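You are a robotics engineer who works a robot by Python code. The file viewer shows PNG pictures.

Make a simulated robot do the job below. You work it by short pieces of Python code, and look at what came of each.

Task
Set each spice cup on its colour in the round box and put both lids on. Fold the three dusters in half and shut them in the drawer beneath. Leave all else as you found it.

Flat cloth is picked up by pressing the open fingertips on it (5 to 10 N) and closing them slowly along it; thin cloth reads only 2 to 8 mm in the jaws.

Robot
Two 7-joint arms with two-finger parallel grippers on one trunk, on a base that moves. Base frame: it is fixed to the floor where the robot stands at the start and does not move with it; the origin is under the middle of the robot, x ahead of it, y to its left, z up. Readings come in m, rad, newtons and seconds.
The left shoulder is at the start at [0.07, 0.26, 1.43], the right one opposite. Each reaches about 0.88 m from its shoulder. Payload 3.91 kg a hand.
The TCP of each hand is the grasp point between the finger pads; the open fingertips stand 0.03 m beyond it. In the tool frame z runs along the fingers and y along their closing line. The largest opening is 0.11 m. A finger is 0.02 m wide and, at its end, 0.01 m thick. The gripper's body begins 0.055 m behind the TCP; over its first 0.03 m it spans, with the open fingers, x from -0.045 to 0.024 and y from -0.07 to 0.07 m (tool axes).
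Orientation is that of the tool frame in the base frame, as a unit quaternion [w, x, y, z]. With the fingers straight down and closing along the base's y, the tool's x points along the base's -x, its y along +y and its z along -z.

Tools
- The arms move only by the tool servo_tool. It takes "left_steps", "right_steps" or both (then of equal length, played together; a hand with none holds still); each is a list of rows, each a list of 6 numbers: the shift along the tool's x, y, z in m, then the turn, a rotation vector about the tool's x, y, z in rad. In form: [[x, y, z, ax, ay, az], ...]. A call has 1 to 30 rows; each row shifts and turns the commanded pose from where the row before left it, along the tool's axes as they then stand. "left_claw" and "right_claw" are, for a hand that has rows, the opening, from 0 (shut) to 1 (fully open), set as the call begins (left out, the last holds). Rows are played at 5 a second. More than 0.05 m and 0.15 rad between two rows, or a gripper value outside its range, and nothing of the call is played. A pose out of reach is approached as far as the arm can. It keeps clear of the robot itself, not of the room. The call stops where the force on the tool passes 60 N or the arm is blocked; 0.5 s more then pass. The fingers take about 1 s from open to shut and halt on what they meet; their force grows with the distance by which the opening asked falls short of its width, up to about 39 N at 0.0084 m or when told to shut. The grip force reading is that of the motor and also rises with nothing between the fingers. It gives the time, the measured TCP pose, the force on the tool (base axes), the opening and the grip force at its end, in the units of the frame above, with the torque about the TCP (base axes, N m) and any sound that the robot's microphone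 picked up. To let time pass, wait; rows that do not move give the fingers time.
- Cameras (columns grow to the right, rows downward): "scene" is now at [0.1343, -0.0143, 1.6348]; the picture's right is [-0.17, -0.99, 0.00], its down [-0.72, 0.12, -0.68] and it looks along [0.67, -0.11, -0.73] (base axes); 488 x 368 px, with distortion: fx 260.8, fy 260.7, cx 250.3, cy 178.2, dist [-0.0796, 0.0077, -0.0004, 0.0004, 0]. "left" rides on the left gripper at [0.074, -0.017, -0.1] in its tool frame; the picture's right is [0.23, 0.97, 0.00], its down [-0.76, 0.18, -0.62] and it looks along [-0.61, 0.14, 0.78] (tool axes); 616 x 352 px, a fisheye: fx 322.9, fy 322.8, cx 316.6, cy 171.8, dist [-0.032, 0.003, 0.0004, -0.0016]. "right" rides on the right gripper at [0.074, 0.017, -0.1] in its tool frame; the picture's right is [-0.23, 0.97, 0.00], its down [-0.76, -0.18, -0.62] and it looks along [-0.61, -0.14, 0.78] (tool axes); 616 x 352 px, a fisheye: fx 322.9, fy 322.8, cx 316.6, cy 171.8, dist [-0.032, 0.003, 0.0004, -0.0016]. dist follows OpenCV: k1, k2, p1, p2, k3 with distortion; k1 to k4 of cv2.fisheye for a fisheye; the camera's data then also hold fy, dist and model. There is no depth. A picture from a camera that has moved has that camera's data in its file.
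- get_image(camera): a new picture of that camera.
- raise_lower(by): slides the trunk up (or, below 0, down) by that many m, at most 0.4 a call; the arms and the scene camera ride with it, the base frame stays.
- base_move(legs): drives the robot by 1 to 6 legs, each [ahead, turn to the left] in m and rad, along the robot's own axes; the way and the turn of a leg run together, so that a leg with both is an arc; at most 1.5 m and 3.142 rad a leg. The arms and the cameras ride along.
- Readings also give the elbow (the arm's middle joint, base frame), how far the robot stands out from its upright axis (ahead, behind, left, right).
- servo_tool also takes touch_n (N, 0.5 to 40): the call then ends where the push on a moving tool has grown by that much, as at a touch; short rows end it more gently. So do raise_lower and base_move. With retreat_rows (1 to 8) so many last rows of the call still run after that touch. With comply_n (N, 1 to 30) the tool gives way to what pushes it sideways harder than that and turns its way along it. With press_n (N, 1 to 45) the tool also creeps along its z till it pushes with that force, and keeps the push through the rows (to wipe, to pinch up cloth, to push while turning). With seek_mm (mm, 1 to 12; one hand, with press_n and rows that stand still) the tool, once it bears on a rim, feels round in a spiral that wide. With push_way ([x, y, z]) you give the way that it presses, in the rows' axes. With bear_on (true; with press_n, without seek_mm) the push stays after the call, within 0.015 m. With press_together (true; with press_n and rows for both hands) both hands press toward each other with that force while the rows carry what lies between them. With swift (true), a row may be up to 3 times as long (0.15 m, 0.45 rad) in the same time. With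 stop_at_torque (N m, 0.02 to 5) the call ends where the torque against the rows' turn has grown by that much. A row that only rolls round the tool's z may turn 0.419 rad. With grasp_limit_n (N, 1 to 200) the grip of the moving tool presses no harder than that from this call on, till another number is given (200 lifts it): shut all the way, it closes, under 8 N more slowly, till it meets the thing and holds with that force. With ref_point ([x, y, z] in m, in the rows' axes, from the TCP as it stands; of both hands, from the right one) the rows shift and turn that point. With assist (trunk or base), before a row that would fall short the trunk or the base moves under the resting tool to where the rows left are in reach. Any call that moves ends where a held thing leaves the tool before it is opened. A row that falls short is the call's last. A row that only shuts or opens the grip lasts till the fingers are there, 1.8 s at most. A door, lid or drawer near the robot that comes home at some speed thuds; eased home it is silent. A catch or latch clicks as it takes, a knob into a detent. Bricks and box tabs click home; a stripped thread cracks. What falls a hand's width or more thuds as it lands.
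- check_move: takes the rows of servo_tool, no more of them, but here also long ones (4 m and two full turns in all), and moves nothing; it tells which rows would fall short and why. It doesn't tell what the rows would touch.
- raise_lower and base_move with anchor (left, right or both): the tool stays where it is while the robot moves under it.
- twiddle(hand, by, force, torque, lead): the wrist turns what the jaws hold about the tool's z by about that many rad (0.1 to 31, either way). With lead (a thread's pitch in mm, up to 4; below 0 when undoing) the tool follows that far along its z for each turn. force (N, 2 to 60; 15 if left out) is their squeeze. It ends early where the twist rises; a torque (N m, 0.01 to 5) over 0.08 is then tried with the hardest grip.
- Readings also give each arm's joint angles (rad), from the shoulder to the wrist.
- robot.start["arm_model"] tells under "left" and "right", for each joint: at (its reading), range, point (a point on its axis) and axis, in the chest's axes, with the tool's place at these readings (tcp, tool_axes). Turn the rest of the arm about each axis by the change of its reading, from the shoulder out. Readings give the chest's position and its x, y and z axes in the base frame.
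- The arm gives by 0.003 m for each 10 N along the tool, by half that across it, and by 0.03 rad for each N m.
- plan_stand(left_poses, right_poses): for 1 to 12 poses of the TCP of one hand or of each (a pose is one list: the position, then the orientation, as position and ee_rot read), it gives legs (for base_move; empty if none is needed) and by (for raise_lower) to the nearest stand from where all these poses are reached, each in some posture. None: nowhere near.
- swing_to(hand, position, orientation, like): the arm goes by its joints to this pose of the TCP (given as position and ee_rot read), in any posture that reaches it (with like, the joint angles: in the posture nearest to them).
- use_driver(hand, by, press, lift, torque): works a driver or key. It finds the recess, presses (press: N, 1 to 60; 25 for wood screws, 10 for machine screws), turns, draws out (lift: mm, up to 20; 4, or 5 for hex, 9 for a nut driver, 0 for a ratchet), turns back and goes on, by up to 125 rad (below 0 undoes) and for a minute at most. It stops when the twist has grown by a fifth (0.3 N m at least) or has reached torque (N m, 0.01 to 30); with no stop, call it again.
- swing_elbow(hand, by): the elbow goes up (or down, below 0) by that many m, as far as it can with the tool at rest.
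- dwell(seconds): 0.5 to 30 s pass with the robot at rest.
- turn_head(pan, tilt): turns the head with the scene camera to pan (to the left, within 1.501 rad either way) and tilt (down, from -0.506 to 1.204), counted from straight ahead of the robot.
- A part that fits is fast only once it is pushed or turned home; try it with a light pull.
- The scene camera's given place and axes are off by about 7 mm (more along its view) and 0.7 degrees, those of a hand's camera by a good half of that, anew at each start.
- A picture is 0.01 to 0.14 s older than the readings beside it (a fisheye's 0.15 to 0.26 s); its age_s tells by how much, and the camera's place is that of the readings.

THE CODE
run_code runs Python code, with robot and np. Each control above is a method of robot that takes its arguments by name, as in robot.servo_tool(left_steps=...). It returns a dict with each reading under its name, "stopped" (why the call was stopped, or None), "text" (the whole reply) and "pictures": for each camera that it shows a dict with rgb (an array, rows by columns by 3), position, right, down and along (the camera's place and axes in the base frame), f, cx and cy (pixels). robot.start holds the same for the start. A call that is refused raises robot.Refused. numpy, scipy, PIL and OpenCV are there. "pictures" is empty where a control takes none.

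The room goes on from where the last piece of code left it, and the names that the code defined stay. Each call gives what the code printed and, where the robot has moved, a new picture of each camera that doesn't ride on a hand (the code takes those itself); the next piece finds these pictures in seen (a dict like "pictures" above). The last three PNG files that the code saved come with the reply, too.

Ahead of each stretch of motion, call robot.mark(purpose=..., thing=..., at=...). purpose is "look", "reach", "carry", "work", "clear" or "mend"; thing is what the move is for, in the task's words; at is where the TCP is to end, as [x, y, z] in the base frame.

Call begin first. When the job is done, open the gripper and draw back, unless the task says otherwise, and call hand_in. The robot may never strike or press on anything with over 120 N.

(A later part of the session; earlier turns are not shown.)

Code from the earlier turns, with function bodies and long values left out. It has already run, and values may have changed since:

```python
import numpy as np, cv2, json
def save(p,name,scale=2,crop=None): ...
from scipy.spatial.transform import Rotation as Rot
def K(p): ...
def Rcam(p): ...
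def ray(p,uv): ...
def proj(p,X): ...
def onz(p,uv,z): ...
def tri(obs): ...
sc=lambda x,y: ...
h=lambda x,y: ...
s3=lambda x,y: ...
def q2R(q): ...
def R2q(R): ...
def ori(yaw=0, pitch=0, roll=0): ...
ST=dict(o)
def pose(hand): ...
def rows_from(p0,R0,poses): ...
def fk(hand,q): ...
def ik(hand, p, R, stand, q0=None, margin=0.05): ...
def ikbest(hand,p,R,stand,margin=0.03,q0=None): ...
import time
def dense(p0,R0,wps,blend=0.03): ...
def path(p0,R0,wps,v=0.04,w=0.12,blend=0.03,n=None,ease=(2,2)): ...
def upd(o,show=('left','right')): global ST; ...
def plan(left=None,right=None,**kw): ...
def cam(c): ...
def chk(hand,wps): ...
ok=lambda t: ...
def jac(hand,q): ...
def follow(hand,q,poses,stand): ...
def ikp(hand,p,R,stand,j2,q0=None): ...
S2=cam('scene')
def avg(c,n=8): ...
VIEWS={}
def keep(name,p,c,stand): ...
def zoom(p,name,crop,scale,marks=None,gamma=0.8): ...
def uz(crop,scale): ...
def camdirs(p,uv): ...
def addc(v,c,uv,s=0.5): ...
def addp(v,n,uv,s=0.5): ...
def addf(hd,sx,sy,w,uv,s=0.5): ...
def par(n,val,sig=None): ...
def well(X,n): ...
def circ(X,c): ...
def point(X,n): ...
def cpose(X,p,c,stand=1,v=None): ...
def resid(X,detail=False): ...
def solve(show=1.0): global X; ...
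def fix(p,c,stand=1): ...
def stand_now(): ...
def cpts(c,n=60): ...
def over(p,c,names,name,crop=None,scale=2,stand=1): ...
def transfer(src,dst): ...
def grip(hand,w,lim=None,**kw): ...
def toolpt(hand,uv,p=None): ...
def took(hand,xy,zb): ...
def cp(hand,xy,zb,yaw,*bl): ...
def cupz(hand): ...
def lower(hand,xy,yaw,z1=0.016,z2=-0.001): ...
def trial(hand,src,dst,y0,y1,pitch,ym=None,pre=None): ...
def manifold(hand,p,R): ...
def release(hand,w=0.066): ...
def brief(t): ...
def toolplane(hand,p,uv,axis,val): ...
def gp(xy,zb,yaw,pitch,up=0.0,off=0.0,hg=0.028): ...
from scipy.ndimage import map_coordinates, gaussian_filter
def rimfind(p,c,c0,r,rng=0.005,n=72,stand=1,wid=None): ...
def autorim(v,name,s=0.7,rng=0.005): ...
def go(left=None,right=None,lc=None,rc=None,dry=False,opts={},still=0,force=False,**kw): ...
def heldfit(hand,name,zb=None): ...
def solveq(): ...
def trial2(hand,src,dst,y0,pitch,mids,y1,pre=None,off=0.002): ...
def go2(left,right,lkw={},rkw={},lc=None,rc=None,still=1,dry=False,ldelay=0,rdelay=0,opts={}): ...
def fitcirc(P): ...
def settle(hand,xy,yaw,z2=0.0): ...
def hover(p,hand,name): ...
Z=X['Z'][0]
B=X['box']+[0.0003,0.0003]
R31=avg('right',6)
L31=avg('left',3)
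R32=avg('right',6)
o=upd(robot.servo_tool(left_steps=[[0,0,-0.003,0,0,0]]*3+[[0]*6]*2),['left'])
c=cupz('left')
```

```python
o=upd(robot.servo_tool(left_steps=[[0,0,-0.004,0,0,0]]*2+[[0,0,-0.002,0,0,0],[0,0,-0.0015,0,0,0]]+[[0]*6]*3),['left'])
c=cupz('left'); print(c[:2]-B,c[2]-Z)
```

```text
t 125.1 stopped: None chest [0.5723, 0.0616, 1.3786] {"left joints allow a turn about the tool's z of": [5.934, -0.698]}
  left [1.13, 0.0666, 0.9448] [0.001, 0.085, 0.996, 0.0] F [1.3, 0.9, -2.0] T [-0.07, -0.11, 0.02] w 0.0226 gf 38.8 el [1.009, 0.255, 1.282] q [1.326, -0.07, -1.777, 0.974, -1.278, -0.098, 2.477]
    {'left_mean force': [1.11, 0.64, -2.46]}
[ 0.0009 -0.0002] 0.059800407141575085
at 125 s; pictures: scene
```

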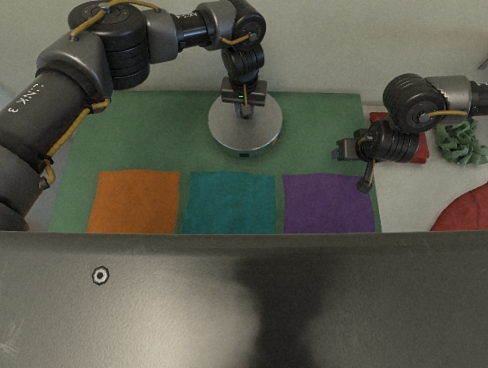

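```python
o=upd(robot.servo_tool(left_steps=[[0,0,-0.0013,0,0,0]]+[[0]*6]*3),['left'])
c=cupz('left'); print(c[:2]-B,c[2]-Z)
# probe (no motion) the outline of my own base with plan_stand
s0=np.array(stand_now()); Rb=Rot.from_euler('z',s0[2])
def probe(x,y,z=0.12):
    p=Rb.apply([x,y,0])+[s0[0],s0[1],z]; r_=robot.plan_stand(left_poses=[[*map(float,p)]+R2q(Rb*ori(0,0))])
    return r_.get('legs'),r_.get('by')
t0=time.time()
for x,y in ((0.45,0.0),(0.36,0.0),(0.3,0.0),(0.2,0.0),(0.3,0.3),(0.24,0.24),(0.0,0.45),(0.0,0.36),(0,0.3)): print(x,y,probe(x,y))
print(time.time()-t0)
```

```text
t 126.0 stopped: None chest [0.5727, 0.0616, 1.3786] {"left joints allow a turn about the tool's z of": [5.934, -0.698]}
  left [1.13, 0.0667, 0.9452] [-0.001, 0.086, 0.996, -0.002] F [1.7, 0.5, -4.6] T [-0.05, -0.03, -0.01] w 0.0226 gf 39.3 el [1.009, 0.255, 1.282] q [1.326, -0.068, -1.775, 0.974, -1.278, -0.096, 2.475]
    {'left_mean force': [1.69, 0.61, -4.41]}
[ 0.0007 -0.0002] 0.06019936184753405
0.45 0.0 ([], -0.8)
0.36 0.0 ([[-0.075, 0.0]], -0.8)
0.3 0.0 ([[-0.15, 0.0]], -0.8)
0.2 0.0 ([[0.0, 0.321], [-0.2372, 0.0], [0.0, -0.321]], -0.7)
0.3 0.3 ([], -0.6)
0.24 0.24 ([[-0.075, 0.0]], -0.6)
0.0 0.45 ([], -0.6)
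0.0 0.36 ([], -0.6)
0 0.3 ([[0.0, 0.464], [-0.1677, 0.0], [0.0, -0.464]], -0.6)
1.8163275718688965
at 126 s; pictures: scene
```

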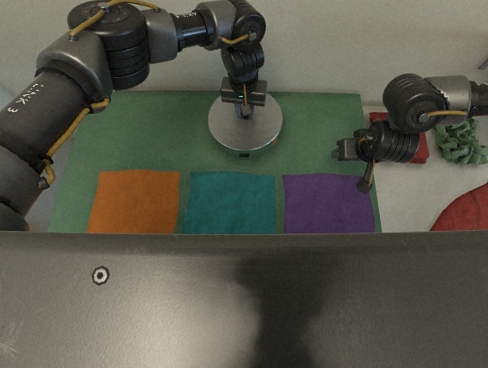

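```python
R33=avg('right',8)
def skirt(p):
    q=fix(p,'right'); out=[]
    for a in (215,240,265):
        e=np.array([np.cos(np.radians(a)),np.sin(np.radians(a)),0]); zs=np.arange(0.02,0.09,0.0001)
        P=proj(q,np.r_[X['box'],Z]+0.1086*e+np.c_[0*zs,0*zs,zs]); g=gaussian_filter(map_coordinates(p['rgb'].astype(float).mean(2),[P[:,1],P[:,0]],order=3),5); d=np.gradient(g)
        m=zs>0.062; out.append(round(zs[m][d[m].argmax()],4))
    return out
print(skirt(R31),skirt(R32),skirt(R33))
def free(r_,a,z):
    e=np.array([np.cos(np.radians(a)),np.sin(np.radians(a)),0])
    p=Rb.apply(r_*e)+[s0[0],s0[1],z]
    return robot.plan_stand(left_poses=[[*map(float,p)]+R2q(Rb*ori(a+180,0))]).get('legs')==[]
for z in (0.08,):
  for a in (0,22,45,60,75,90,120):
    lo_,hi=0.2,0.46
    if not free(hi,a,z): print(z,a,'not free at',hi); continue
    for i in range(5):
        m=(lo_+hi)/2
        if free(m,a,z): hi=m
        else: lo_=m
    print(z,a,round(hi,3))
```

```text
[np.float64(0.0713), np.float64(0.0716), np.float64(0.0715)] [np.float64(0.0712), np.float64(0.0713), np.float64(0.0713)] [np.float64(0.0722), np.float64(0.0726), np.float64(0.0724)]
0.08 0 0.338
0.08 22 0.338
0.08 45 0.338
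0.08 60 0.338
0.08 75 0.338
0.08 90 0.338
0.08 120 0.338
at 126 s; pictures: scene
```

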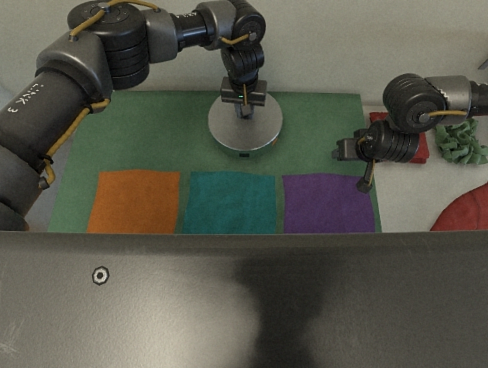

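```python
robot.mark(purpose="work",thing="outer lid",at=[1.13,0.067,0.9447])
o=upd(robot.servo_tool(left_steps=[[0]*6]*8,press_n=32),['left'])
c=cupz('left'); print(c[:2]-B,c[2]-Z)
f=o['left_ft_force'][2]; d=(f-3)/2100
robot.mark(purpose="clear",thing="outer lid",at=[1.1,0.1,0.99])
upd(robot.servo_tool(left_steps=[[0,0,-d/2,0,0,0]]*2),['left'])
grip('left',0.04)
print(skirt(avg('right',6)))
```

```text
t 127.8 stopped: None chest [0.5679, 0.0622, 1.3787] {"left joints allow a turn about the tool's z of": [5.934, -0.698]}
  left [1.1299, 0.0666, 0.9447] [0.002, 0.086, 0.996, 0.0] F [1.7, 4.1, 30.2] T [0.07, 0.2, -0.04] w 0.0226 gf 38.9 el [1.008, 0.251, 1.281] q [1.323, -0.08, -1.778, 0.941, -1.274, -0.091, 2.456]
    {'left_mean force': [1.15, 3.23, 23.0]}
[ 0.0009 -0.0002] 0.059701013908894596
t 128.6 stopped: None chest [0.5721, 0.0617, 1.3783] {"left joints allow a turn about the tool's z of": [5.934, -0.698]}
  left [1.13, 0.0666, 0.9448] [0.001, 0.086, 0.996, 0.0] F [1.3, 1.8, 2.3] T [-0.06, -0.02, 0.05] w 0.0226 gf 38.9 el [1.009, 0.255, 1.281] q [1.323, -0.07, -1.768, 0.969, -1.283, -0.105, 2.471]
t 129.5 stopped: None chest [0.5718, 0.0615, 1.3787] {"left joints allow a turn about the tool's z of": [5.934, -0.698]}
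  left [1.1302, 0.0662, 0.9449] [0.0, 0.086, 0.996, 0.0] F [0.1, 0.6, 0.3] T [-0.09, 0.01, 0.01] w 0.0396 gf 0.0 el [1.008, 0.254, 1.281] q [1.323, -0.073, -1.768, 0.962, -1.283, -0.101, 2.466]
    {'left_mean force': [-0.13, 0.5, -0.61]}
[np.float64(0.0712), np.float64(0.0714), np.float64(0.0712)]
at 130 s; pictures: scene
```

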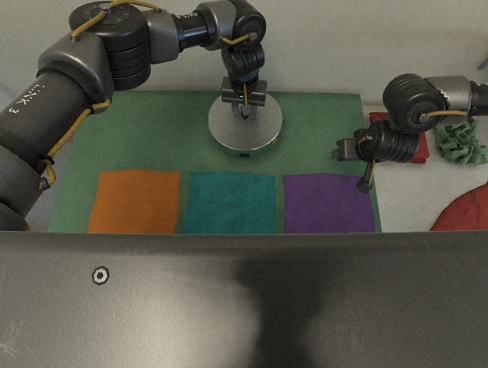

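```python
F=lambda v:(lambda w:(lambda t,R:{**w['p'],'position':t,'right':R[:,0],'down':R[:,1],'along':R[:,2]})(*cpose(X,w['p'],w['cam'],w['stand'],v)))(VIEWS[v])
print({k:X[k] for k in X if k[:2] in('T_','D_')})
print('handle R corner',tri([(F('R2'),h(968,228)),(F('S2'),s3(772,380)),(F('L0'),h(138,243))]))
print('handle L corner',tri([(F('R2'),h(1112,214)),(F('S2'),s3(662,377)),(F('L2'),h(219,86))]))
print('post R foot',tri([(F('R2'),h(962,260)),(F('L0'),h(140,288)),(F('L2'),h(73,36))]))
print('post L foot',tri([(F('R2'),h(1103,242)),(F('L2'),h(212,120))]))
print('drawer BL',tri([(F('R2'),h(1214,195)),(F('S2'),s3(521,366)),(F('L0'),h(622,355))]),'BR',tri([(F('R2'),h(695,253)),(F('S2'),s3(921,381))]))
print('table under edge',tri([(F('R2'),h(597,375)),(F('S2'),s3(1002,343))]))
for v,w in VIEWS.items():
    P=proj(F(v),[[0.6,0.68,1.42],[0.4,0.68,1.42],[0.6,0.95,1.35],[0.3,0.95,1.35]]); H_,W_=w['p']['rgb'].shape[:2]
    m=(P[:,0]>0)&(P[:,0]<W_)&(P[:,1]>0)&(P[:,1]<H_)
    if m.any() and w['cam']!='scene': print(v,P[m])
zoom(S2,'s0.png',(100,90,350,140),6)
```

```text
{'T_BR': array([ 1.2634, -0.3261]), 'T_BL': array([1.3096, 0.6179]), 'D_oBL': array([1.0003, 0.5164]), 'D_tBL': array([0.9893, 0.2333]), 'D_tBR': array([ 0.9712, -0.0161]), 'D_pBL': array([ 0.9738, -0.0363]), 'D_oBR': array([0.9925, 0.2655]), 'T_FR': array([ 0.6653, -0.293 ]), 'D_tFR': array([0.7035, 0.0108]), 'D_tFL': array([0.7225, 0.258 ]), 'D_pBR': array([ 0.9635, -0.2869]), 'D_pFR': array([ 0.6943, -0.2701]), 'D_pFL': array([ 0.7026, -0.0235])}
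handle R corner (array([ 0.6573, -0.0208,  0.7545]), [0.0019, 0.0011, 0.0009])
handle L corner (array([0.6612, 0.1173, 0.7593]), [0.0018, 0.0027, 0.0011])
post R foot (array([ 0.6906, -0.0212,  0.7588]), [0.0011, 0.0021, 0.0026])
post L foot (array([0.6968, 0.1199, 0.7589]), [0.0005, 0.0005])
drawer BL (array([0.7036, 0.3145, 0.7167]), [0.0002, 0.0013, 0.0011]) BR (array([ 0.6809, -0.2202,  0.7129]), [0.0004, 0.0004])
table under edge (array([ 0.6691, -0.2963,  0.8165]), [0.0008, 0.0008])
L0 [[560.3826 337.5664]]
R0 [[571.8721 228.9128]]
R3 [[300.9497 172.59  ]
 [556.7685 137.5611]
 [221.8168 203.6188]]
L4 [[484.1226 342.3637]]
R4 [[300.2795 172.6422]
 [556.4548 137.4056]
 [222.0782 203.6222]]
L6 [[314.6726 171.392 ]
 [390.6752 167.353 ]]
L8 [[205.5276 142.3805]]
R9 [[284.3268 179.986 ]]
R10 [[191.5083 198.3398]]
L12 [[211.3067 163.7466]
 [220.1502 142.355 ]]
R12 [[514.4903 165.8636]
 [329.3132 169.7631]
 [528.1759 124.6082]]
L14 [[474.8038 265.5385]]
R17 [[438.7293 179.9743]
 [117.9414 188.5036]
 [416.3277 152.5498]]
L19 [[530.2826 160.0614]
 [354.1815 159.335 ]]
R21 [[233.8408 175.5727]
 [525.3127 144.5103]
 [205.0409 208.2572]]
L21 [[510.5296 167.6039]
 [334.015  166.6738]]
L27 [[182.3626 186.2686]
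 [ 19.6035 309.563 ]]
at 130 s; pictures: s0.png
```

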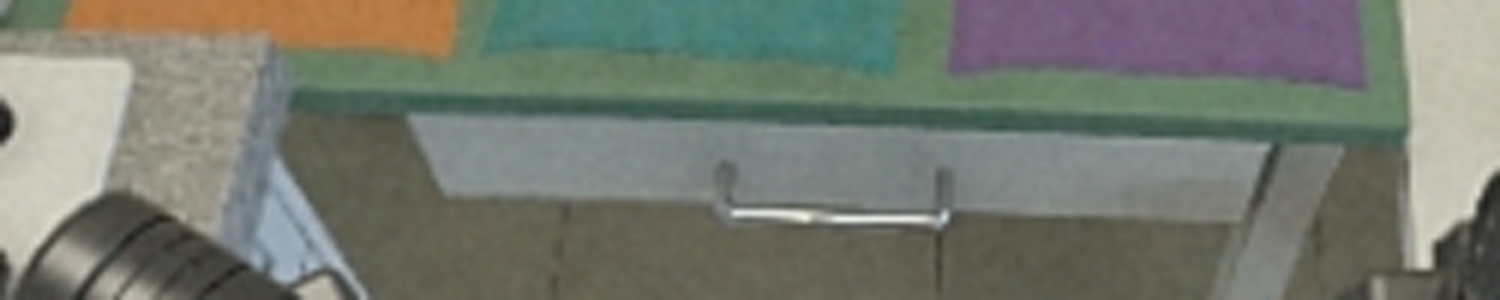

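```python
def stand_now():
    c=ST['chest position']; ax=np.array(ST['chest axes'],float)
    return (c[0],c[1],ST['robot x, y, heading'][2],c[2])
def vmap(stand,P):
    s=stand_now(); Rz=Rot.from_euler('z',s[2]-stand[2])
    return [(Rz.apply(np.array(w[0],float)-[stand[0],stand[1],stand[3]])+[s[0],s[1],s[3]],Rz*w[1]) for w in P]
def vcheck(stand,left=None,right=None):
    a={}
    for hd,P in (('left',left),('right',right)):
        if P is not None: a[hd+'_steps']=rows_from(*pose(hd),vmap(stand,P))
    t=robot.check_move(**a)['text']
    return 'OK' if ok(t) else ' | '.join(l[:5]+' '+brief(l)+(' (other posture)' if 'another posture' in l else '') for l in t.split('\n') if 'short' in l)
TA=-2.6   # the table's turn, degrees
Rt=Rot.from_euler('z',TA,degrees=True); ex=Rt.apply([1,0,0]); ey=Rt.apply([0,1,0])
BAR=np.array([0.659,0.048,0.757])
def hp(pull,lean,side=90,back=0.0,dy=0):
    R=Rt*Rot.from_euler('y',-lean,degrees=True)*ori(side,0)
    return (BAR-pull*ex+dy*ey-(0.014+back)*R.apply([0,0,1]),R)
Lw=lambda st_:(np.array([st_[0],st_[1],0])+Rot.from_euler('z',st_[2]).apply([0.45,0.2,0.98]),Rot.from_euler('z',st_[2])*ori(-60,0))
for st_ in ((0.20,0.065,0.0,1.38),(0.20,0.065,0.15,1.38),(0.25,0.065,0.1,1.38)):
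    for lean in (50,):
        P=[(np.array([0.58,-0.1,0.93]),ori(45,10)),hp(0,lean,90,0.06),hp(0,lean)]+[hp(d,lean) for d in np.arange(0.03,0.27,0.03)]
        print(st_,lean,vcheck(st_,right=P,left=[Lw(st_)]*len(P)))
```

```text
(0.2, 0.065, 0.0, 1.38) 50 right 12-12 the arm would meet the 0.01
(0.2, 0.065, 0.15, 1.38) 50 right 2-2 joint 3, 5 at its end  0.033 (other posture)
(0.25, 0.065, 0.1, 1.38) 50 right 2-3 joint 5, 7 at its end  0.096 (other posture)
at 130 s; pictures: scene
```

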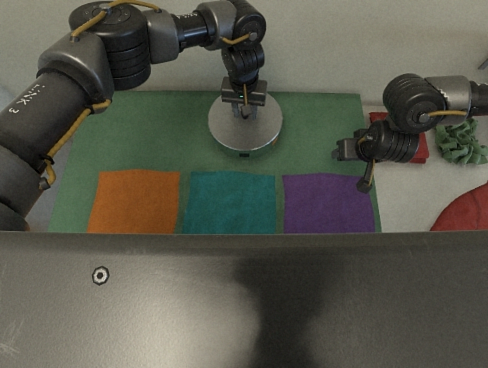

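```python
DU={'teal':(np.array([0.8466,0.1215]),-4.3),'purple':(np.array([0.8336,-0.1542]),-2.1),'orange':(np.array([0.861,0.3965]),-1.8)}
def pair(c,a,z,s=0.09,lean=0):
    e=np.array([-np.sin(np.radians(a)),np.cos(np.radians(a))]); Q=Rot.from_euler('z',a,degrees=True)*Rot.from_euler('y',-lean,degrees=True)
    RL,RR=Q*ori(-90,0),Q*ori(90,0)
    return (np.r_[np.array(c)+s*e,z]-0.03*RL.apply([0,0,1]),RL),(np.r_[np.array(c)-s*e,z]-0.03*RR.apply([0,0,1]),RR)
def seq(items,k=3):
    out=[]
    for (c0,a0,z0),(c1,a1,z1) in zip(items[:-1],items[1:]):
        for t in np.linspace(0,1,k+1)[1:]: out.append(pair(np.array(c0)*(1-t)+np.array(c1)*t,a0*(1-t)+a1*t,z0*(1-t)+z1*t))
    return out
def vpair(st_,items,k=3):
    c,a,z=items[0]
    first=[pair(c,a,z+0.03,0.14),pair(c,a,z)]
    P=first+seq(items,k); return vcheck(st_,left=[p[0] for p in P],right=[p[1] for p in P])
lay=[([0.70,0.05],TA,0.95),([0.655,0.05],TA,0.87),([0.53,0.055],TA,0.75)]
for zc in (1.38,1.33):
  for n,ths in (('teal',(0.0,0.12)),('purple',(-0.25,-0.38)),('orange',(0.42,0.52))):
    c,a=DU[n]
    for th in ths:
        st_=(0.345,0.065,th,zc)
        print(zc,n,th,'pick:',vpair(st_,[(c,a,0.9),(c,a,0.84),(c,a,0.975)]),' all:',vpair(st_,[(c,a,0.9),(c,a,0.84),(c,a,0.975)]+lay))
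```

```text
1.38 teal 0.0 pick: OK  all: OK
1.38 teal 0.12 pick: OK  all: OK
1.38 purple -0.25 pick: OK  all: OK
1.38 purple -0.38 pick: OK  all: OK
1.38 orange 0.42 pick: OK  all: OK
1.38 orange 0.52 pick: left  1-5 joint 3 at its end (1  0.006 (other posture)  all: left  1-5 joint 3 at its end (1  0.006 (other posture) | right 11-11 joint 3, 4 at its end  0.012 (other posture)
1.33 teal 0.0 pick: OK  all: OK
1.33 teal 0.12 pick: OK  all: OK
1.33 purple -0.25 pick: OK  all: OK
1.33 purple -0.38 pick: OK  all: OK
1.33 orange 0.42 pick: OK  all: right 11-13 joint 3, 4 at its end  0.031 (other posture)
1.33 orange 0.52 pick: OK  all: right 11-15 joint 3, 4 at its end  0.064 (other posture)
at 130 s; pictures: scene
```

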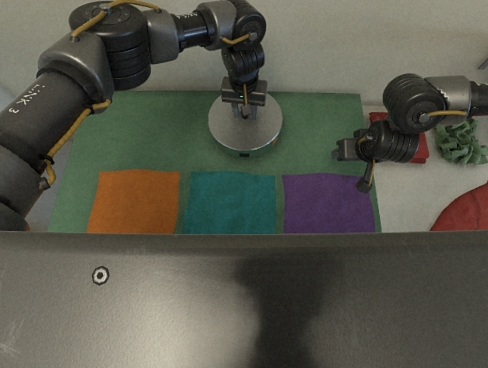

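```python
p,R=pose('left'); s0=np.array(stand_now()); Rb=Rot.from_euler('z',s0[2])
tgt=np.array([s0[0],s0[1],0])+Rb.apply([0.515,0.14,0.995])
robot.mark(purpose="clear",thing="outer lid",at=[float(v) for v in tgt])
go(left=[(p+[0,0,0.05],R,0.02),(tgt,ori(-92,0))],v=0.04,w=0.14)
robot.mark(purpose="look",thing="room for the left elbow over the stove",at=[float(v) for v in tgt])
robot.turn_head(pan=1.45,tilt=0.25)
S34=avg('scene',2); save(S34,'s1.png',2)
```

```text
t 132.7 stopped: None chest [0.5717, 0.0617, 1.3771] {"left joints allow a turn about the tool's z of": [4.538, -1.745]}
  left [1.0889, 0.1913, 0.993] [0.002, 0.721, 0.693, -0.003] F [0.2, -0.1, 0.6] T [0.02, 0.03, 0.01] w 0.0396 gf 0.1 el [1.021, 0.39, 1.366] q [1.58, 0.283, -2.044, 1.635, -1.094, -0.021, 1.33]
at 135 s; pictures: scene, s1.png
```

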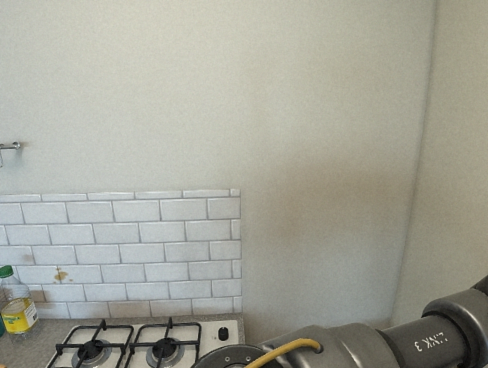

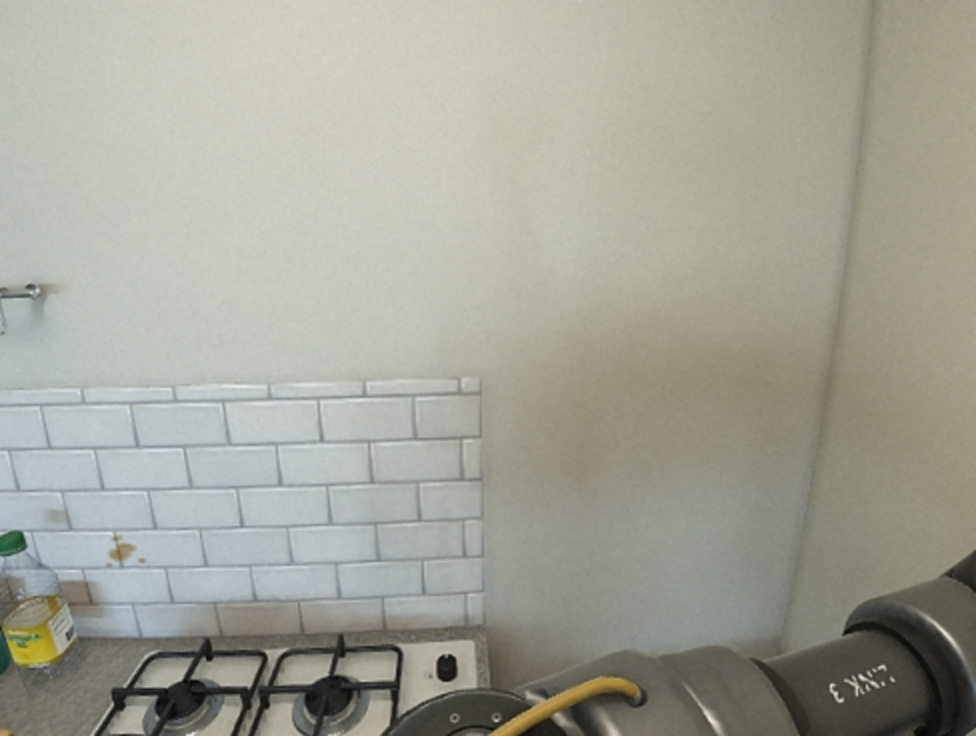

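```python
robot.mark(purpose="reach",thing="drawer",at=[0.65,0.03,0.765])
robot.turn_head(pan=0.0,tilt=1.1)
o=upd(robot.base_move(legs=[[-0.39,0.0]])); print(o['robot x, y, heading'])
S35=avg('scene',5); L35=avg('left',3); R35=avg('right',3)
zoom(S35,'s0.png',(60,20,430,260),4); save(L35,'l0.png',2); save(R35,'r0.png',2)
```

```text
t 139.5 stopped: None chest [0.1879, 0.0697, 1.3772] {}
  left [0.7059, 0.1978, 0.9938] [0.003, 0.722, 0.692, -0.002] F [0.2, 0.2, 0.4] T [-0.03, 0.04, 0.0] w 0.0396 gf 0.2 el [0.639, 0.397, 1.366] q [1.58, 0.283, -2.044, 1.635, -1.094, -0.019, 1.332]
  right [0.5954, -0.1933, 0.9607] [0.175, 0.002, 0.985, 0.002] F [-0.3, 0.2, 0.1] T [-0.03, -0.01, -0.01] w 0.0612 gf 0.1 el [0.532, -0.427, 1.273] q [1.246, 0.723, -1.831, 2.203, -1.244, -0.82, 2.955]
[0.1878, 0.0683, -0.024]
at 140 s; pictures: scene, s0.png, l0.png, r0.png
```

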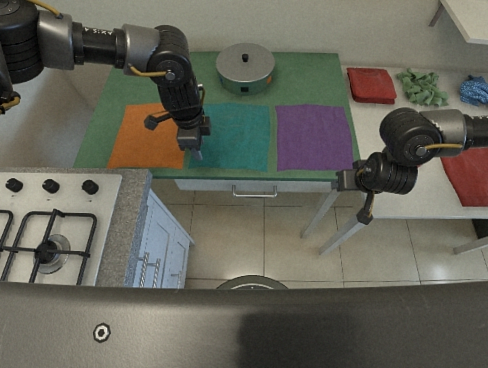

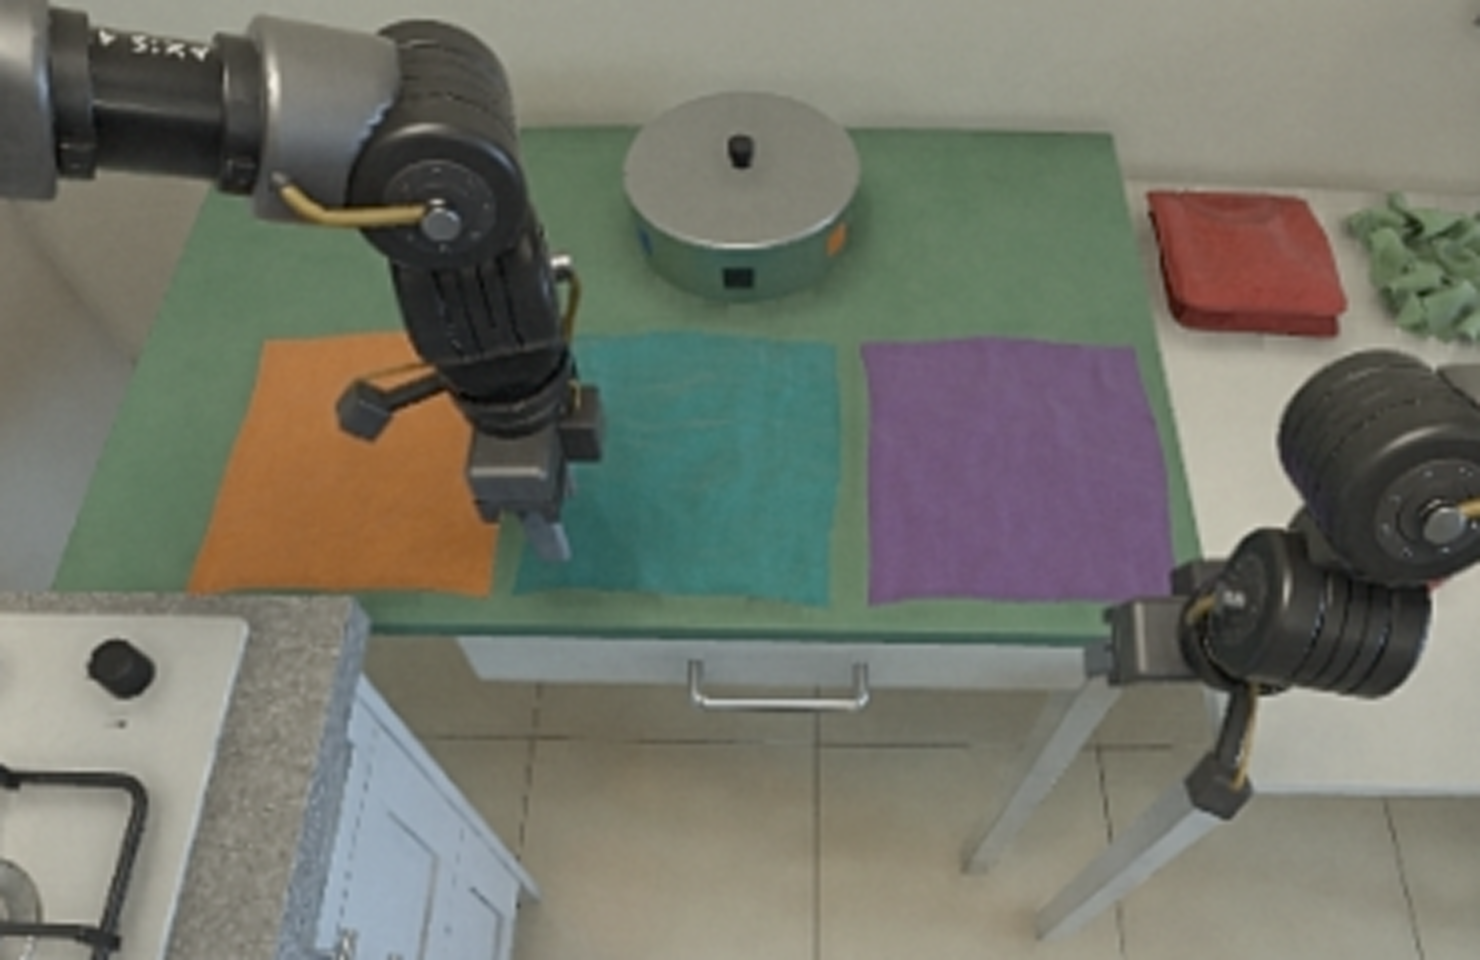

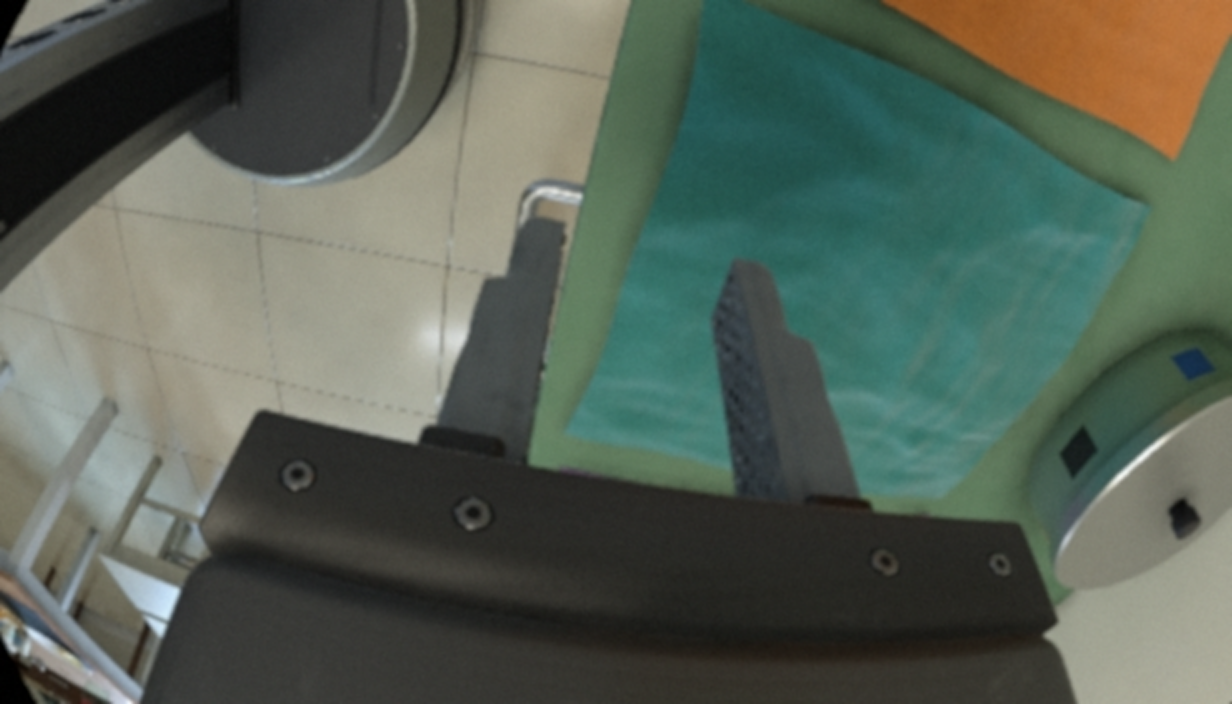

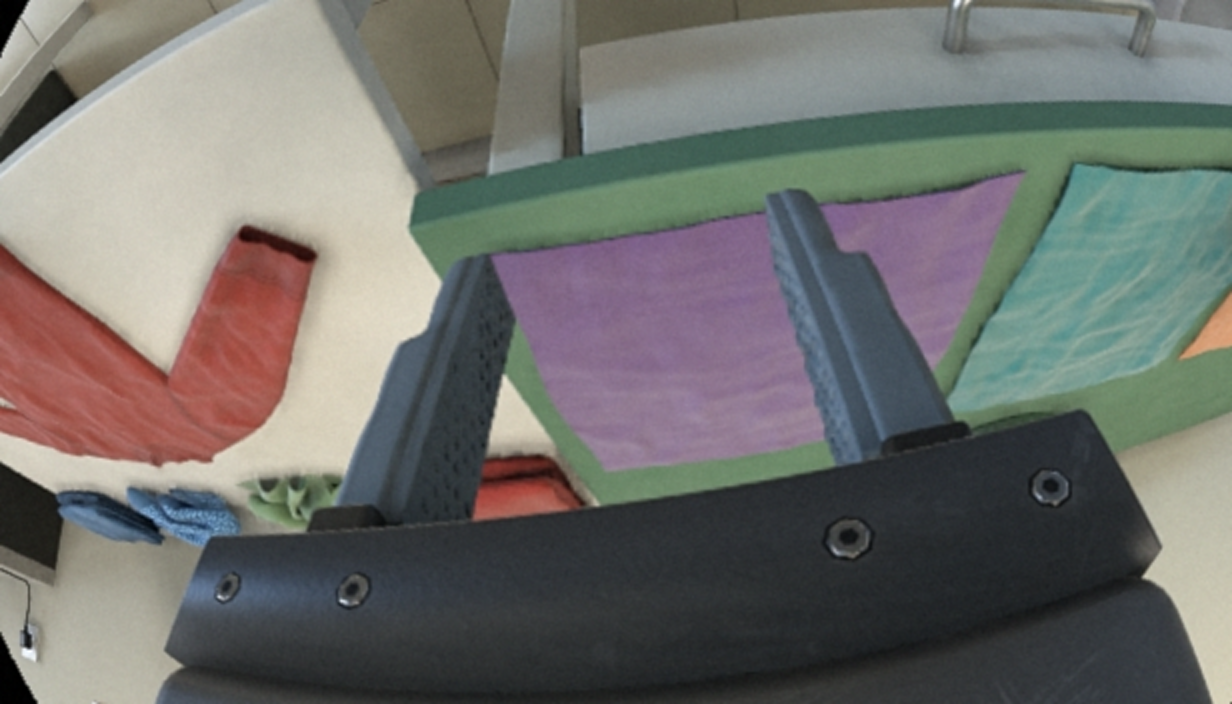

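```python
qS,qL_,qR=fix(S35,'scene'),fix(L35,'left'),fix(R35,'right'); u=uz((60,20),4)
print('R post foot',tri([(qS,u((861,665))),(qR,h(953,46))]),'L post foot',tri([(qS,u((696,662))),(qR,h(1138,52))]))
print('bar L corner',tri([(qS,u((699,704))),(qR,h(1146,8)),(qL_,h(532,190))]))
print('bar from scene',onz(qS,u((720,705),(850,706)),0.757))
for n,v in {'pFL':(868,605),'tFR':(829,606),'tFL':(513,596),'oFR':(491,596),'oFL':(189,592),'oBL':(264,341),'tBR':(836,345),'pBL':(861,344),'pBR':(1134,347)}.items(): print(n,onz(qS,u(v),Z+0.002)[0],X.get('D_'+n))
for n,v in {'tFR':(565,432),'tBL':(1150,205),'oBR':(1175,161),'tBR':(940,497)}.items(): print('L',n,onz(qL_,h(*v),Z+0.002)[0])
for z in (0.2,0.25,0.3): print('base',z,fitcirc(onz(qL_,[h(200,148),h(290,182),h(370,145),h(405,80),h(412,10)],z)),'column',onz(qL_,[h(238,105),h(237,10)],z))
print('column edge',onz(qL_,[h(0,285)],0.76),onz(qL_,[h(0,230)],0.76))
pre=hp(0,50,90,0.05,-0.015); g=hp(0,50,90,0,-0.015)
W=[([0.56,-0.06,0.87],Rt*Rot.from_euler('y',-35,degrees=True)*ori(55,0)),pre]
go(right=W,dry=True,w=0.14)
ps=path(*pose('right'),W,n=17)+[g]+[hp(d,50,90,0,-0.015) for d in np.arange(0.025,0.26,0.025)]
print(robot.check_move(right_steps=rows_from(*pose('right'),ps))['text'])
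```

```text
R post foot (array([ 0.6902, -0.0233,  0.756 ]), [0.0014, 0.0014]) L post foot (array([0.6965, 0.1166, 0.7589]), [0.001, 0.001])
bar L corner (array([0.66  , 0.1139, 0.7578]), [0.0008, 0.0021, 0.0014])
bar from scene [[ 0.6581  0.0965  0.757 ]
 [ 0.6537 -0.0119  0.757 ]]
pFL [ 0.7032 -0.0233  0.8418] [ 0.7026 -0.0235]
tFR [0.7033 0.0073 0.8418] [0.7035 0.0108]
tFL [0.7203 0.2563 0.8418] [0.7225 0.258 ]
oFR [0.7209 0.2739 0.8418] None
oFL [0.7331 0.5236 0.8418] None
oBL [1.0002 0.5142 0.8418] [1.0003 0.5164]
tBR [ 0.9712 -0.015   0.8418] [ 0.9712 -0.0161]
pBL [ 0.9717 -0.0377  0.8418] [ 0.9738 -0.0363]
pBR [ 0.963  -0.2871  0.8418] [ 0.9635 -0.2869]
L tFR [0.6995 0.008  0.8418]
L tBL [0.9886 0.2323 0.8418]
L oBR [0.9923 0.2629 0.8418]
L tBR [ 0.9673 -0.0158  0.8418]
base 0.2 (array([0.1552, 0.0495]), np.float64(0.24910975834717514), np.float64(0.001071148801233363)) column [[ 0.0935 -0.0622  0.2   ]
 [ 0.0969  0.1012  0.2   ]]
base 0.25 (array([0.185 , 0.0624]), np.float64(0.23522297609169912), np.float64(0.0010114369285848012)) column [[ 0.1267 -0.043   0.25  ]
 [ 0.1299  0.1112  0.25  ]]
base 0.3 (array([0.2148, 0.0753]), np.float64(0.22133619383622227), np.float64(0.000951725055936232)) column [[ 0.1599 -0.0239  0.3   ]
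 [ 0.1629  0.1213  0.3   ]]
column edge [[ 0.106 -0.033  0.76 ]] [[0.144  0.0342 0.76  ]]
14 rows; every row is in reach
every row is in reach
at 140 s; pictures: scene
```

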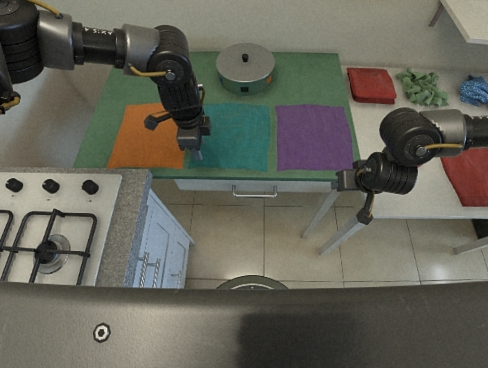

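```python
BAR=np.array([0.6565,0.048,0.7575]); pre=hp(0,50,90,0.04,-0.015); g=hp(0,50,90,0,-0.015)
W=[([0.56,-0.06,0.87],Rt*Rot.from_euler('y',-35,degrees=True)*ori(55,0)),pre]
robot.mark(purpose="reach",thing="drawer handle",at=[float(v) for v in g[0]])
go(right=W,w=0.14,rc=0.032,still=1)
R36=avg('right',4); q=fix(R36,'right')
bar=np.array([BAR+t*ey for t in np.linspace(-0.07,0.07,15)]); edge=np.array([np.r_[X['T_FR'],Z]+t*ey for t in np.linspace(0.1,0.6,26)])
zoom(R36,'r0.png',(0,0,616,352),2,[(proj(q,bar),(0,255,255)),(proj(q,edge),(255,0,255))])
```

```text
t 142.7 stopped: None chest [0.1895, 0.0702, 1.3778] {"right joints allow a turn about the tool's z of": [4.538, -4.887]}
  right [0.6154, 0.0351, 0.7916] [0.29, -0.627, 0.654, -0.307] F [0.4, 0.7, 0.3] T [-0.06, 0.07, -0.09] w 0.0312 gf 0.0 el [0.542, -0.086, 1.156] q [0.979, -0.253, -2.487, 1.306, -1.0, -1.237, 1.899]
at 143 s; pictures: scene, r0.png
```

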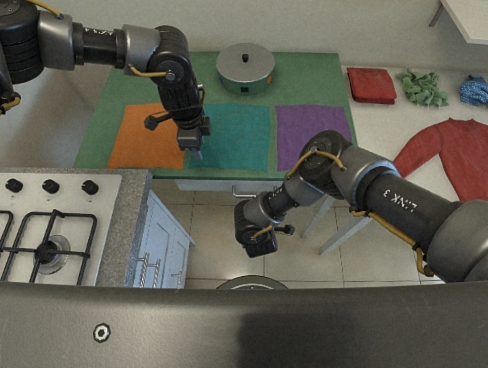

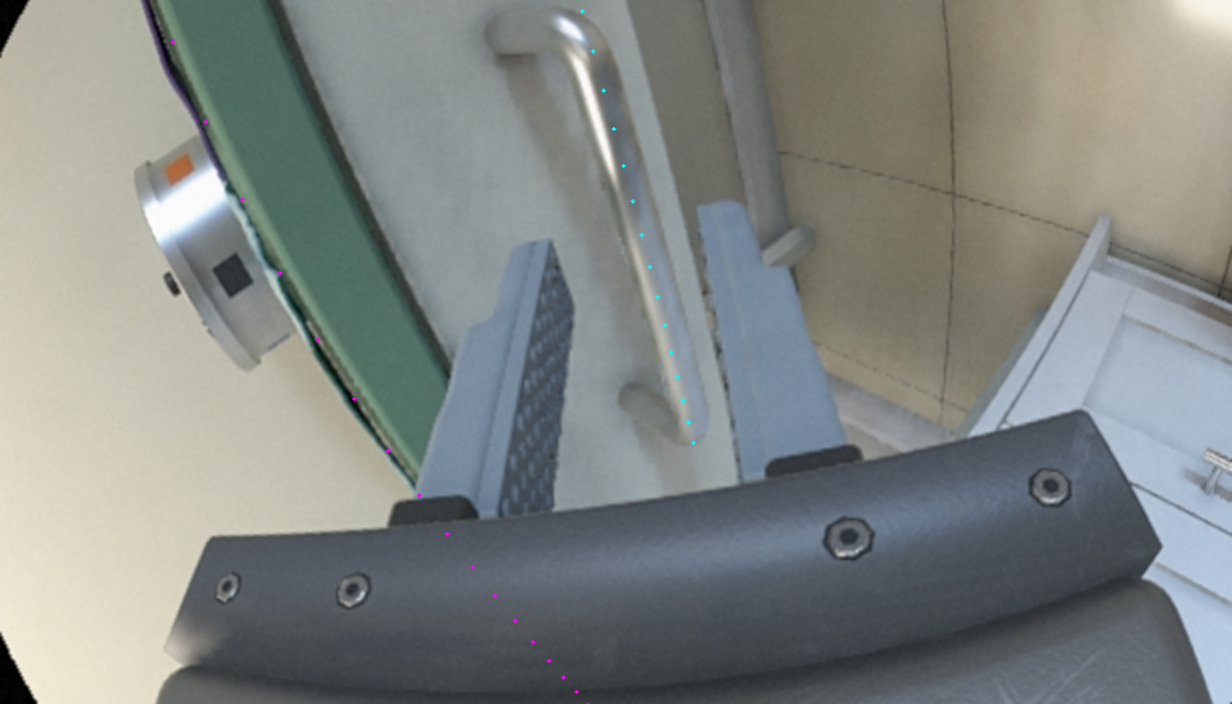

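```python
go(right=[g],v=0.02,ease=(1,1))
upd(robot.servo_tool(right_steps=[[0]*6],right_claw=0,grasp_limit_n=200),['right'])
p,R=pose('right'); P0=p.copy()
robot.mark(purpose="work",thing="drawer",at=[float(v) for v in p-0.24*ex])
go(right=[(p-0.24*ex,R)],v=0.02,ease=(4,3),opts=dict(comply_n=10))
print(Rt.inv().apply(pose('right')[0]-P0))
S37=avg('scene',4); zoom(S37,'s0.png',(100,90,400,300),4); L37=avg('left',3); save(L37,'l0.png',2); R37=avg('right',3); save(R37,'r0.png',2)
```

```text
t 143.6 stopped: None chest [0.1896, 0.0701, 1.3781] {"right joints allow a turn about the tool's z of": [4.363, -4.538]}
  right [0.6446, 0.0337, 0.7661] [0.293, -0.626, 0.656, -0.304] F [0.0, 0.7, -0.1] T [-0.07, -0.01, -0.08] w 0.0312 gf 0.0 el [0.54, -0.092, 1.152] q [0.97, -0.243, -2.559, 1.18, -0.695, -1.148, 1.658]
t 144.4 stopped: None chest [0.1896, 0.0703, 1.3781] {"right joints allow a turn about the tool's z of": [4.363, -4.538]}
  right [0.6457, 0.0336, 0.7668] [0.294, -0.625, 0.656, -0.305] F [1.7, 0.1, 2.3] T [-0.09, -0.03, -0.01] w 0.0116 gf 39.2 el [0.541, -0.092, 1.152] q [0.972, -0.243, -2.56, 1.18, -0.696, -1.148, 1.658]
    {'right_mean force': [0.91, 0.55, 0.85]}
t 148.2 stopped: None chest [0.1914, 0.071, 1.3781] {"right joints allow a turn about the tool's z of": [1.92, -1.047]}
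  right [0.4129, 0.0455, 0.767] [0.294, -0.624, 0.654, -0.31] F [15.0, 5.2, 1.4] T [-0.26, -0.12, -0.11] w 0.0116 gf 39.1 el [0.423, -0.133, 1.044] q [0.52, -0.103, -2.255, 1.421, -0.873, -1.84, 1.569]
[-0.2331  0.0013  0.0002]
at 148 s; pictures: scene, s0.png, l0.png, r0.png
```

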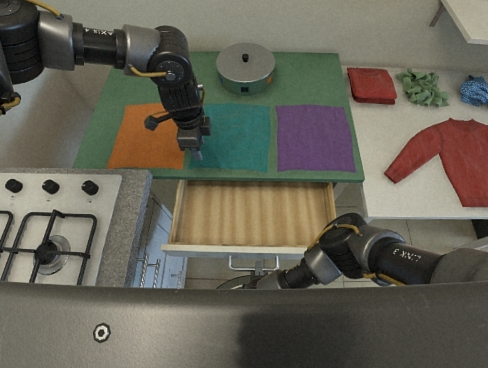

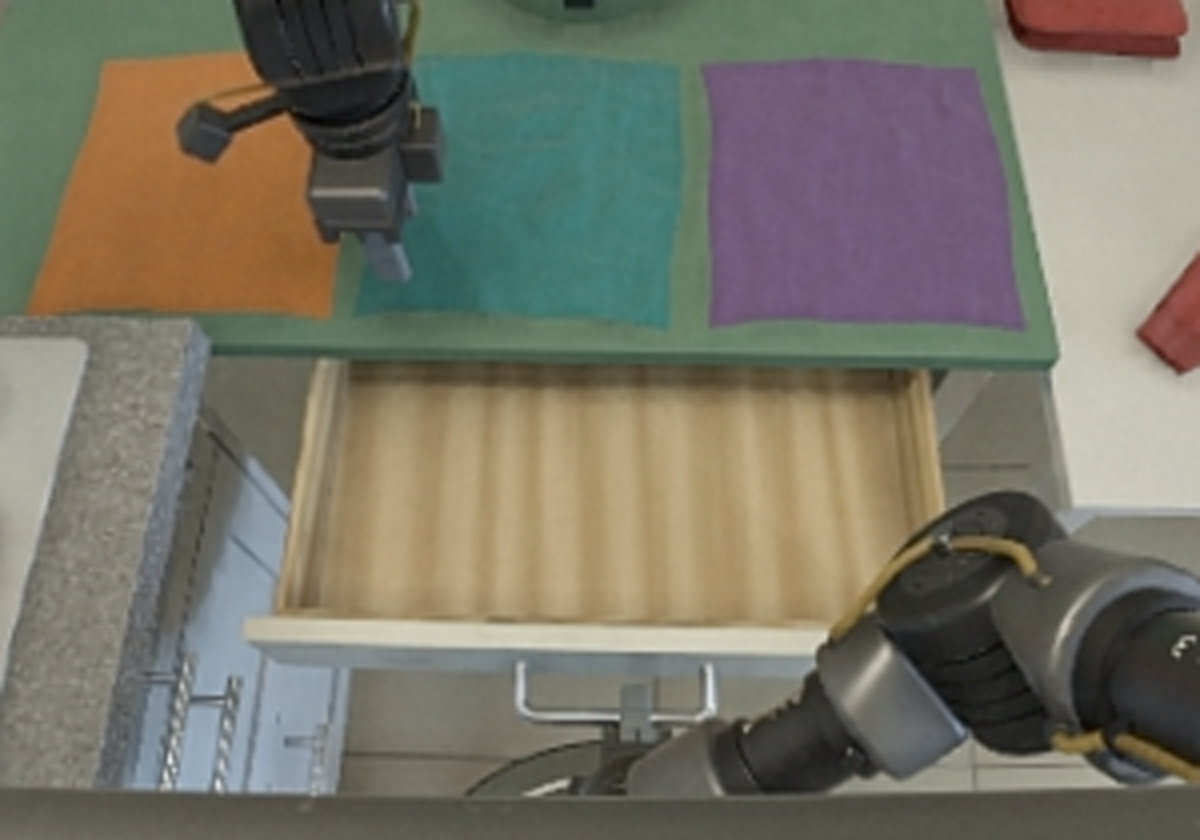

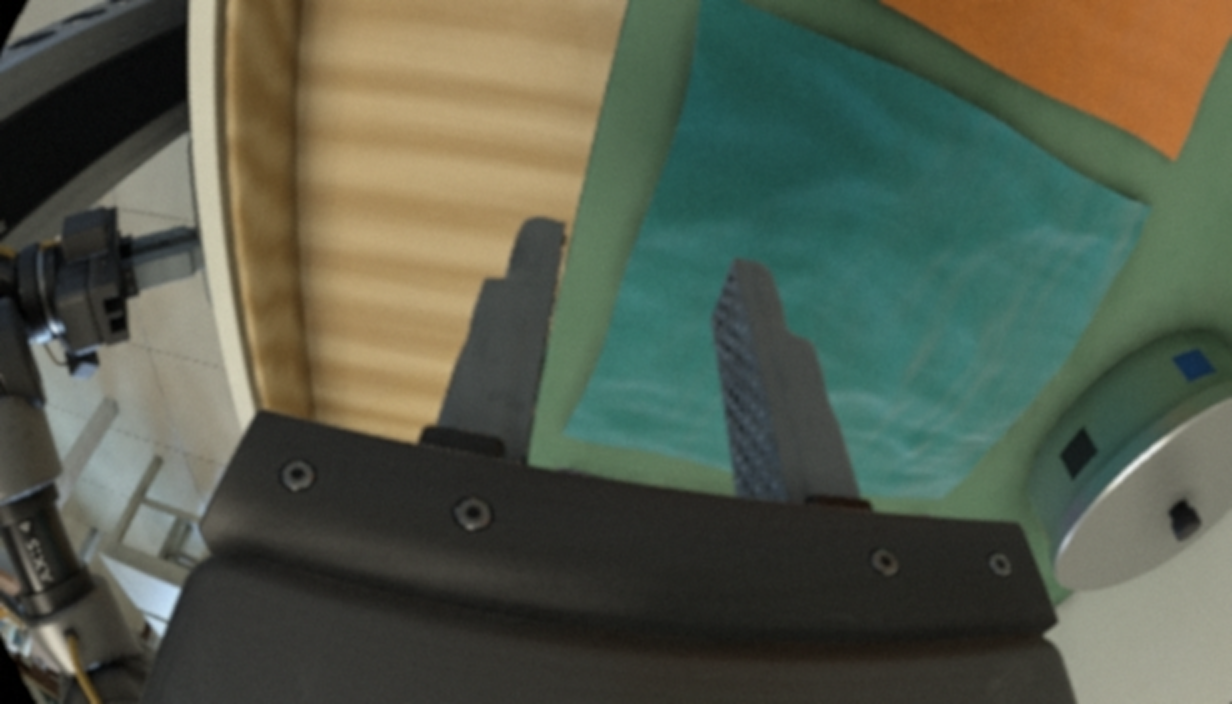

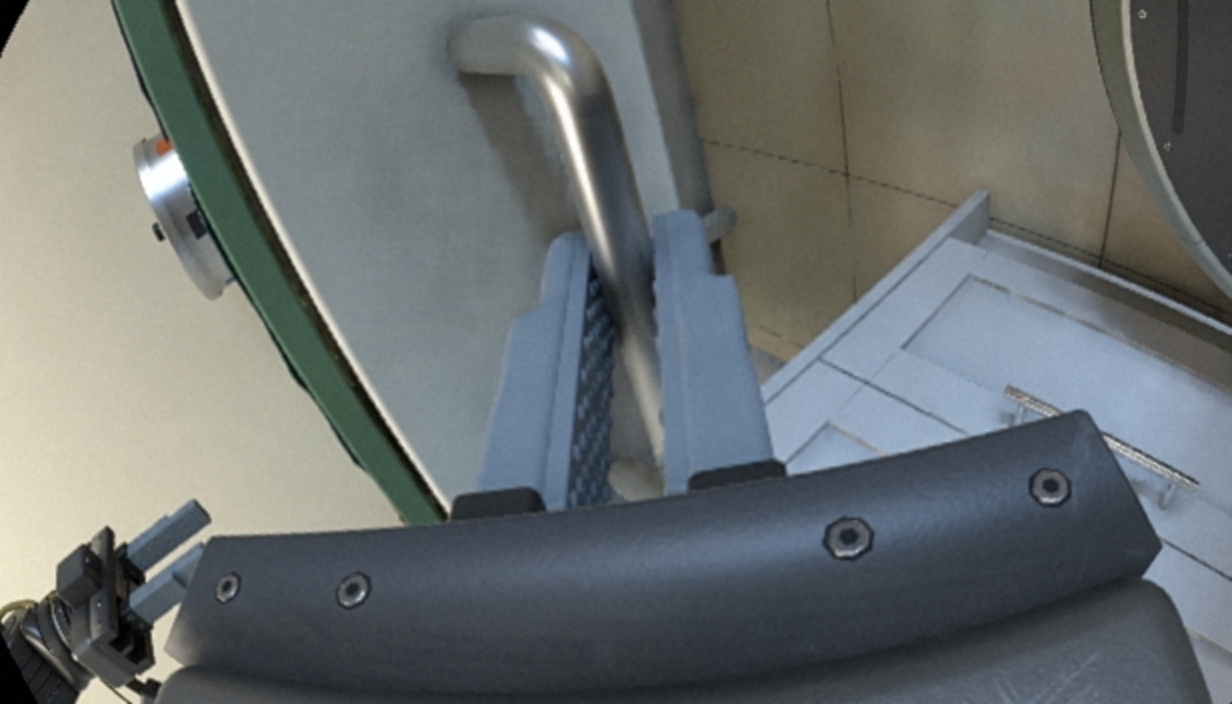

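```python
qS,qL_=fix(S37,'scene'),fix(L37,'left'); u=uz((100,90),4)
T2=lambda P:Rt.inv().apply(np.atleast_2d(P))   # table-aligned axes
print('table edge',T2(np.r_[X['T_FR'],Z]))
for z in (0.80,0.81):
    print(z,'front panel S',T2(onz(qS,u((247,618),(245,640),(700,626),(700,651)),z)),'L',T2(onz(qL_,[h(222,100),h(190,100)],z)))
for z in (0.79,0.80):
    print(z,'side tops',T2(onz(qS,u((318,362),(335,362),(275,610),(293,610),(928,372),(912,372),(943,490),(926,490)),z)), 'inner front top L',T2(onz(qL_,[h(233,100)],z)))
for z in (0.72,0.73,0.74):
    print(z,'floor edges',T2(onz(qS,u((350,400),(320,600),(897,400),(908,520)),z)),'front L',T2(onz(qL_,[h(297,100),h(311,400)],z)))
```

```text
table edge [[ 0.6779 -0.2625  0.8398]]
0.8 front panel S [[0.4789 0.3497 0.8   ]
 [0.4628 0.3487 0.8   ]
 [0.4799 0.0179 0.8   ]
 [0.4619 0.0183 0.8   ]] L [[0.4755 0.193  0.8   ]
 [0.4517 0.1917 0.8   ]]
0.81 front panel S [[0.4768 0.3462 0.81  ]
 [0.4609 0.3452 0.81  ]
 [0.4777 0.0187 0.81  ]
 [0.46   0.0191 0.81  ]] L [[0.4824 0.1971 0.81  ]
 [0.4594 0.1958 0.81  ]]
0.79 side tops [[ 0.6941  0.328   0.79  ]
 [ 0.6943  0.3138  0.79  ]
 [ 0.4876  0.3329  0.79  ]
 [ 0.488   0.3193  0.79  ]
 [ 0.692  -0.1766  0.79  ]
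 [ 0.6919 -0.1632  0.79  ]
 [ 0.5895 -0.176   0.79  ]
 [ 0.5894 -0.1625  0.79  ]] inner front top L [[0.4767 0.1895 0.79  ]]
0.8 side tops [[ 0.6892  0.3249  0.8   ]
 [ 0.6894  0.3108  0.8   ]
 [ 0.4854  0.3297  0.8   ]
 [ 0.4858  0.3162  0.8   ]
 [ 0.6872 -0.1732  0.8   ]
 [ 0.687  -0.16    0.8   ]
 [ 0.5859 -0.1726  0.8   ]
 [ 0.5858 -0.1593  0.8   ]] inner front top L [[0.4833 0.1936 0.8   ]]
0.72 floor edges [[ 0.6912  0.3163  0.72  ]
 [ 0.5123  0.3196  0.72  ]
 [ 0.6981 -0.169   0.72  ]
 [ 0.5874 -0.1664  0.72  ]] front L [[ 0.4838  0.1654  0.72  ]
 [ 0.4781 -0.1134  0.72  ]]
0.73 floor edges [[ 0.6867  0.3135  0.73  ]
 [ 0.51    0.3168  0.73  ]
 [ 0.6936 -0.166   0.73  ]
 [ 0.5841 -0.1635  0.73  ]] front L [[ 0.489   0.1694  0.73  ]
 [ 0.4834 -0.1021  0.73  ]]
0.74 floor edges [[ 0.6823  0.3108  0.74  ]
 [ 0.5077  0.3139  0.74  ]
 [ 0.689  -0.163   0.74  ]
 [ 0.5809 -0.1605  0.74  ]] front L [[ 0.4942  0.1733  0.74  ]
 [ 0.4888 -0.0907  0.74  ]]
at 148 s; pictures: none, as the robot has not moved
```

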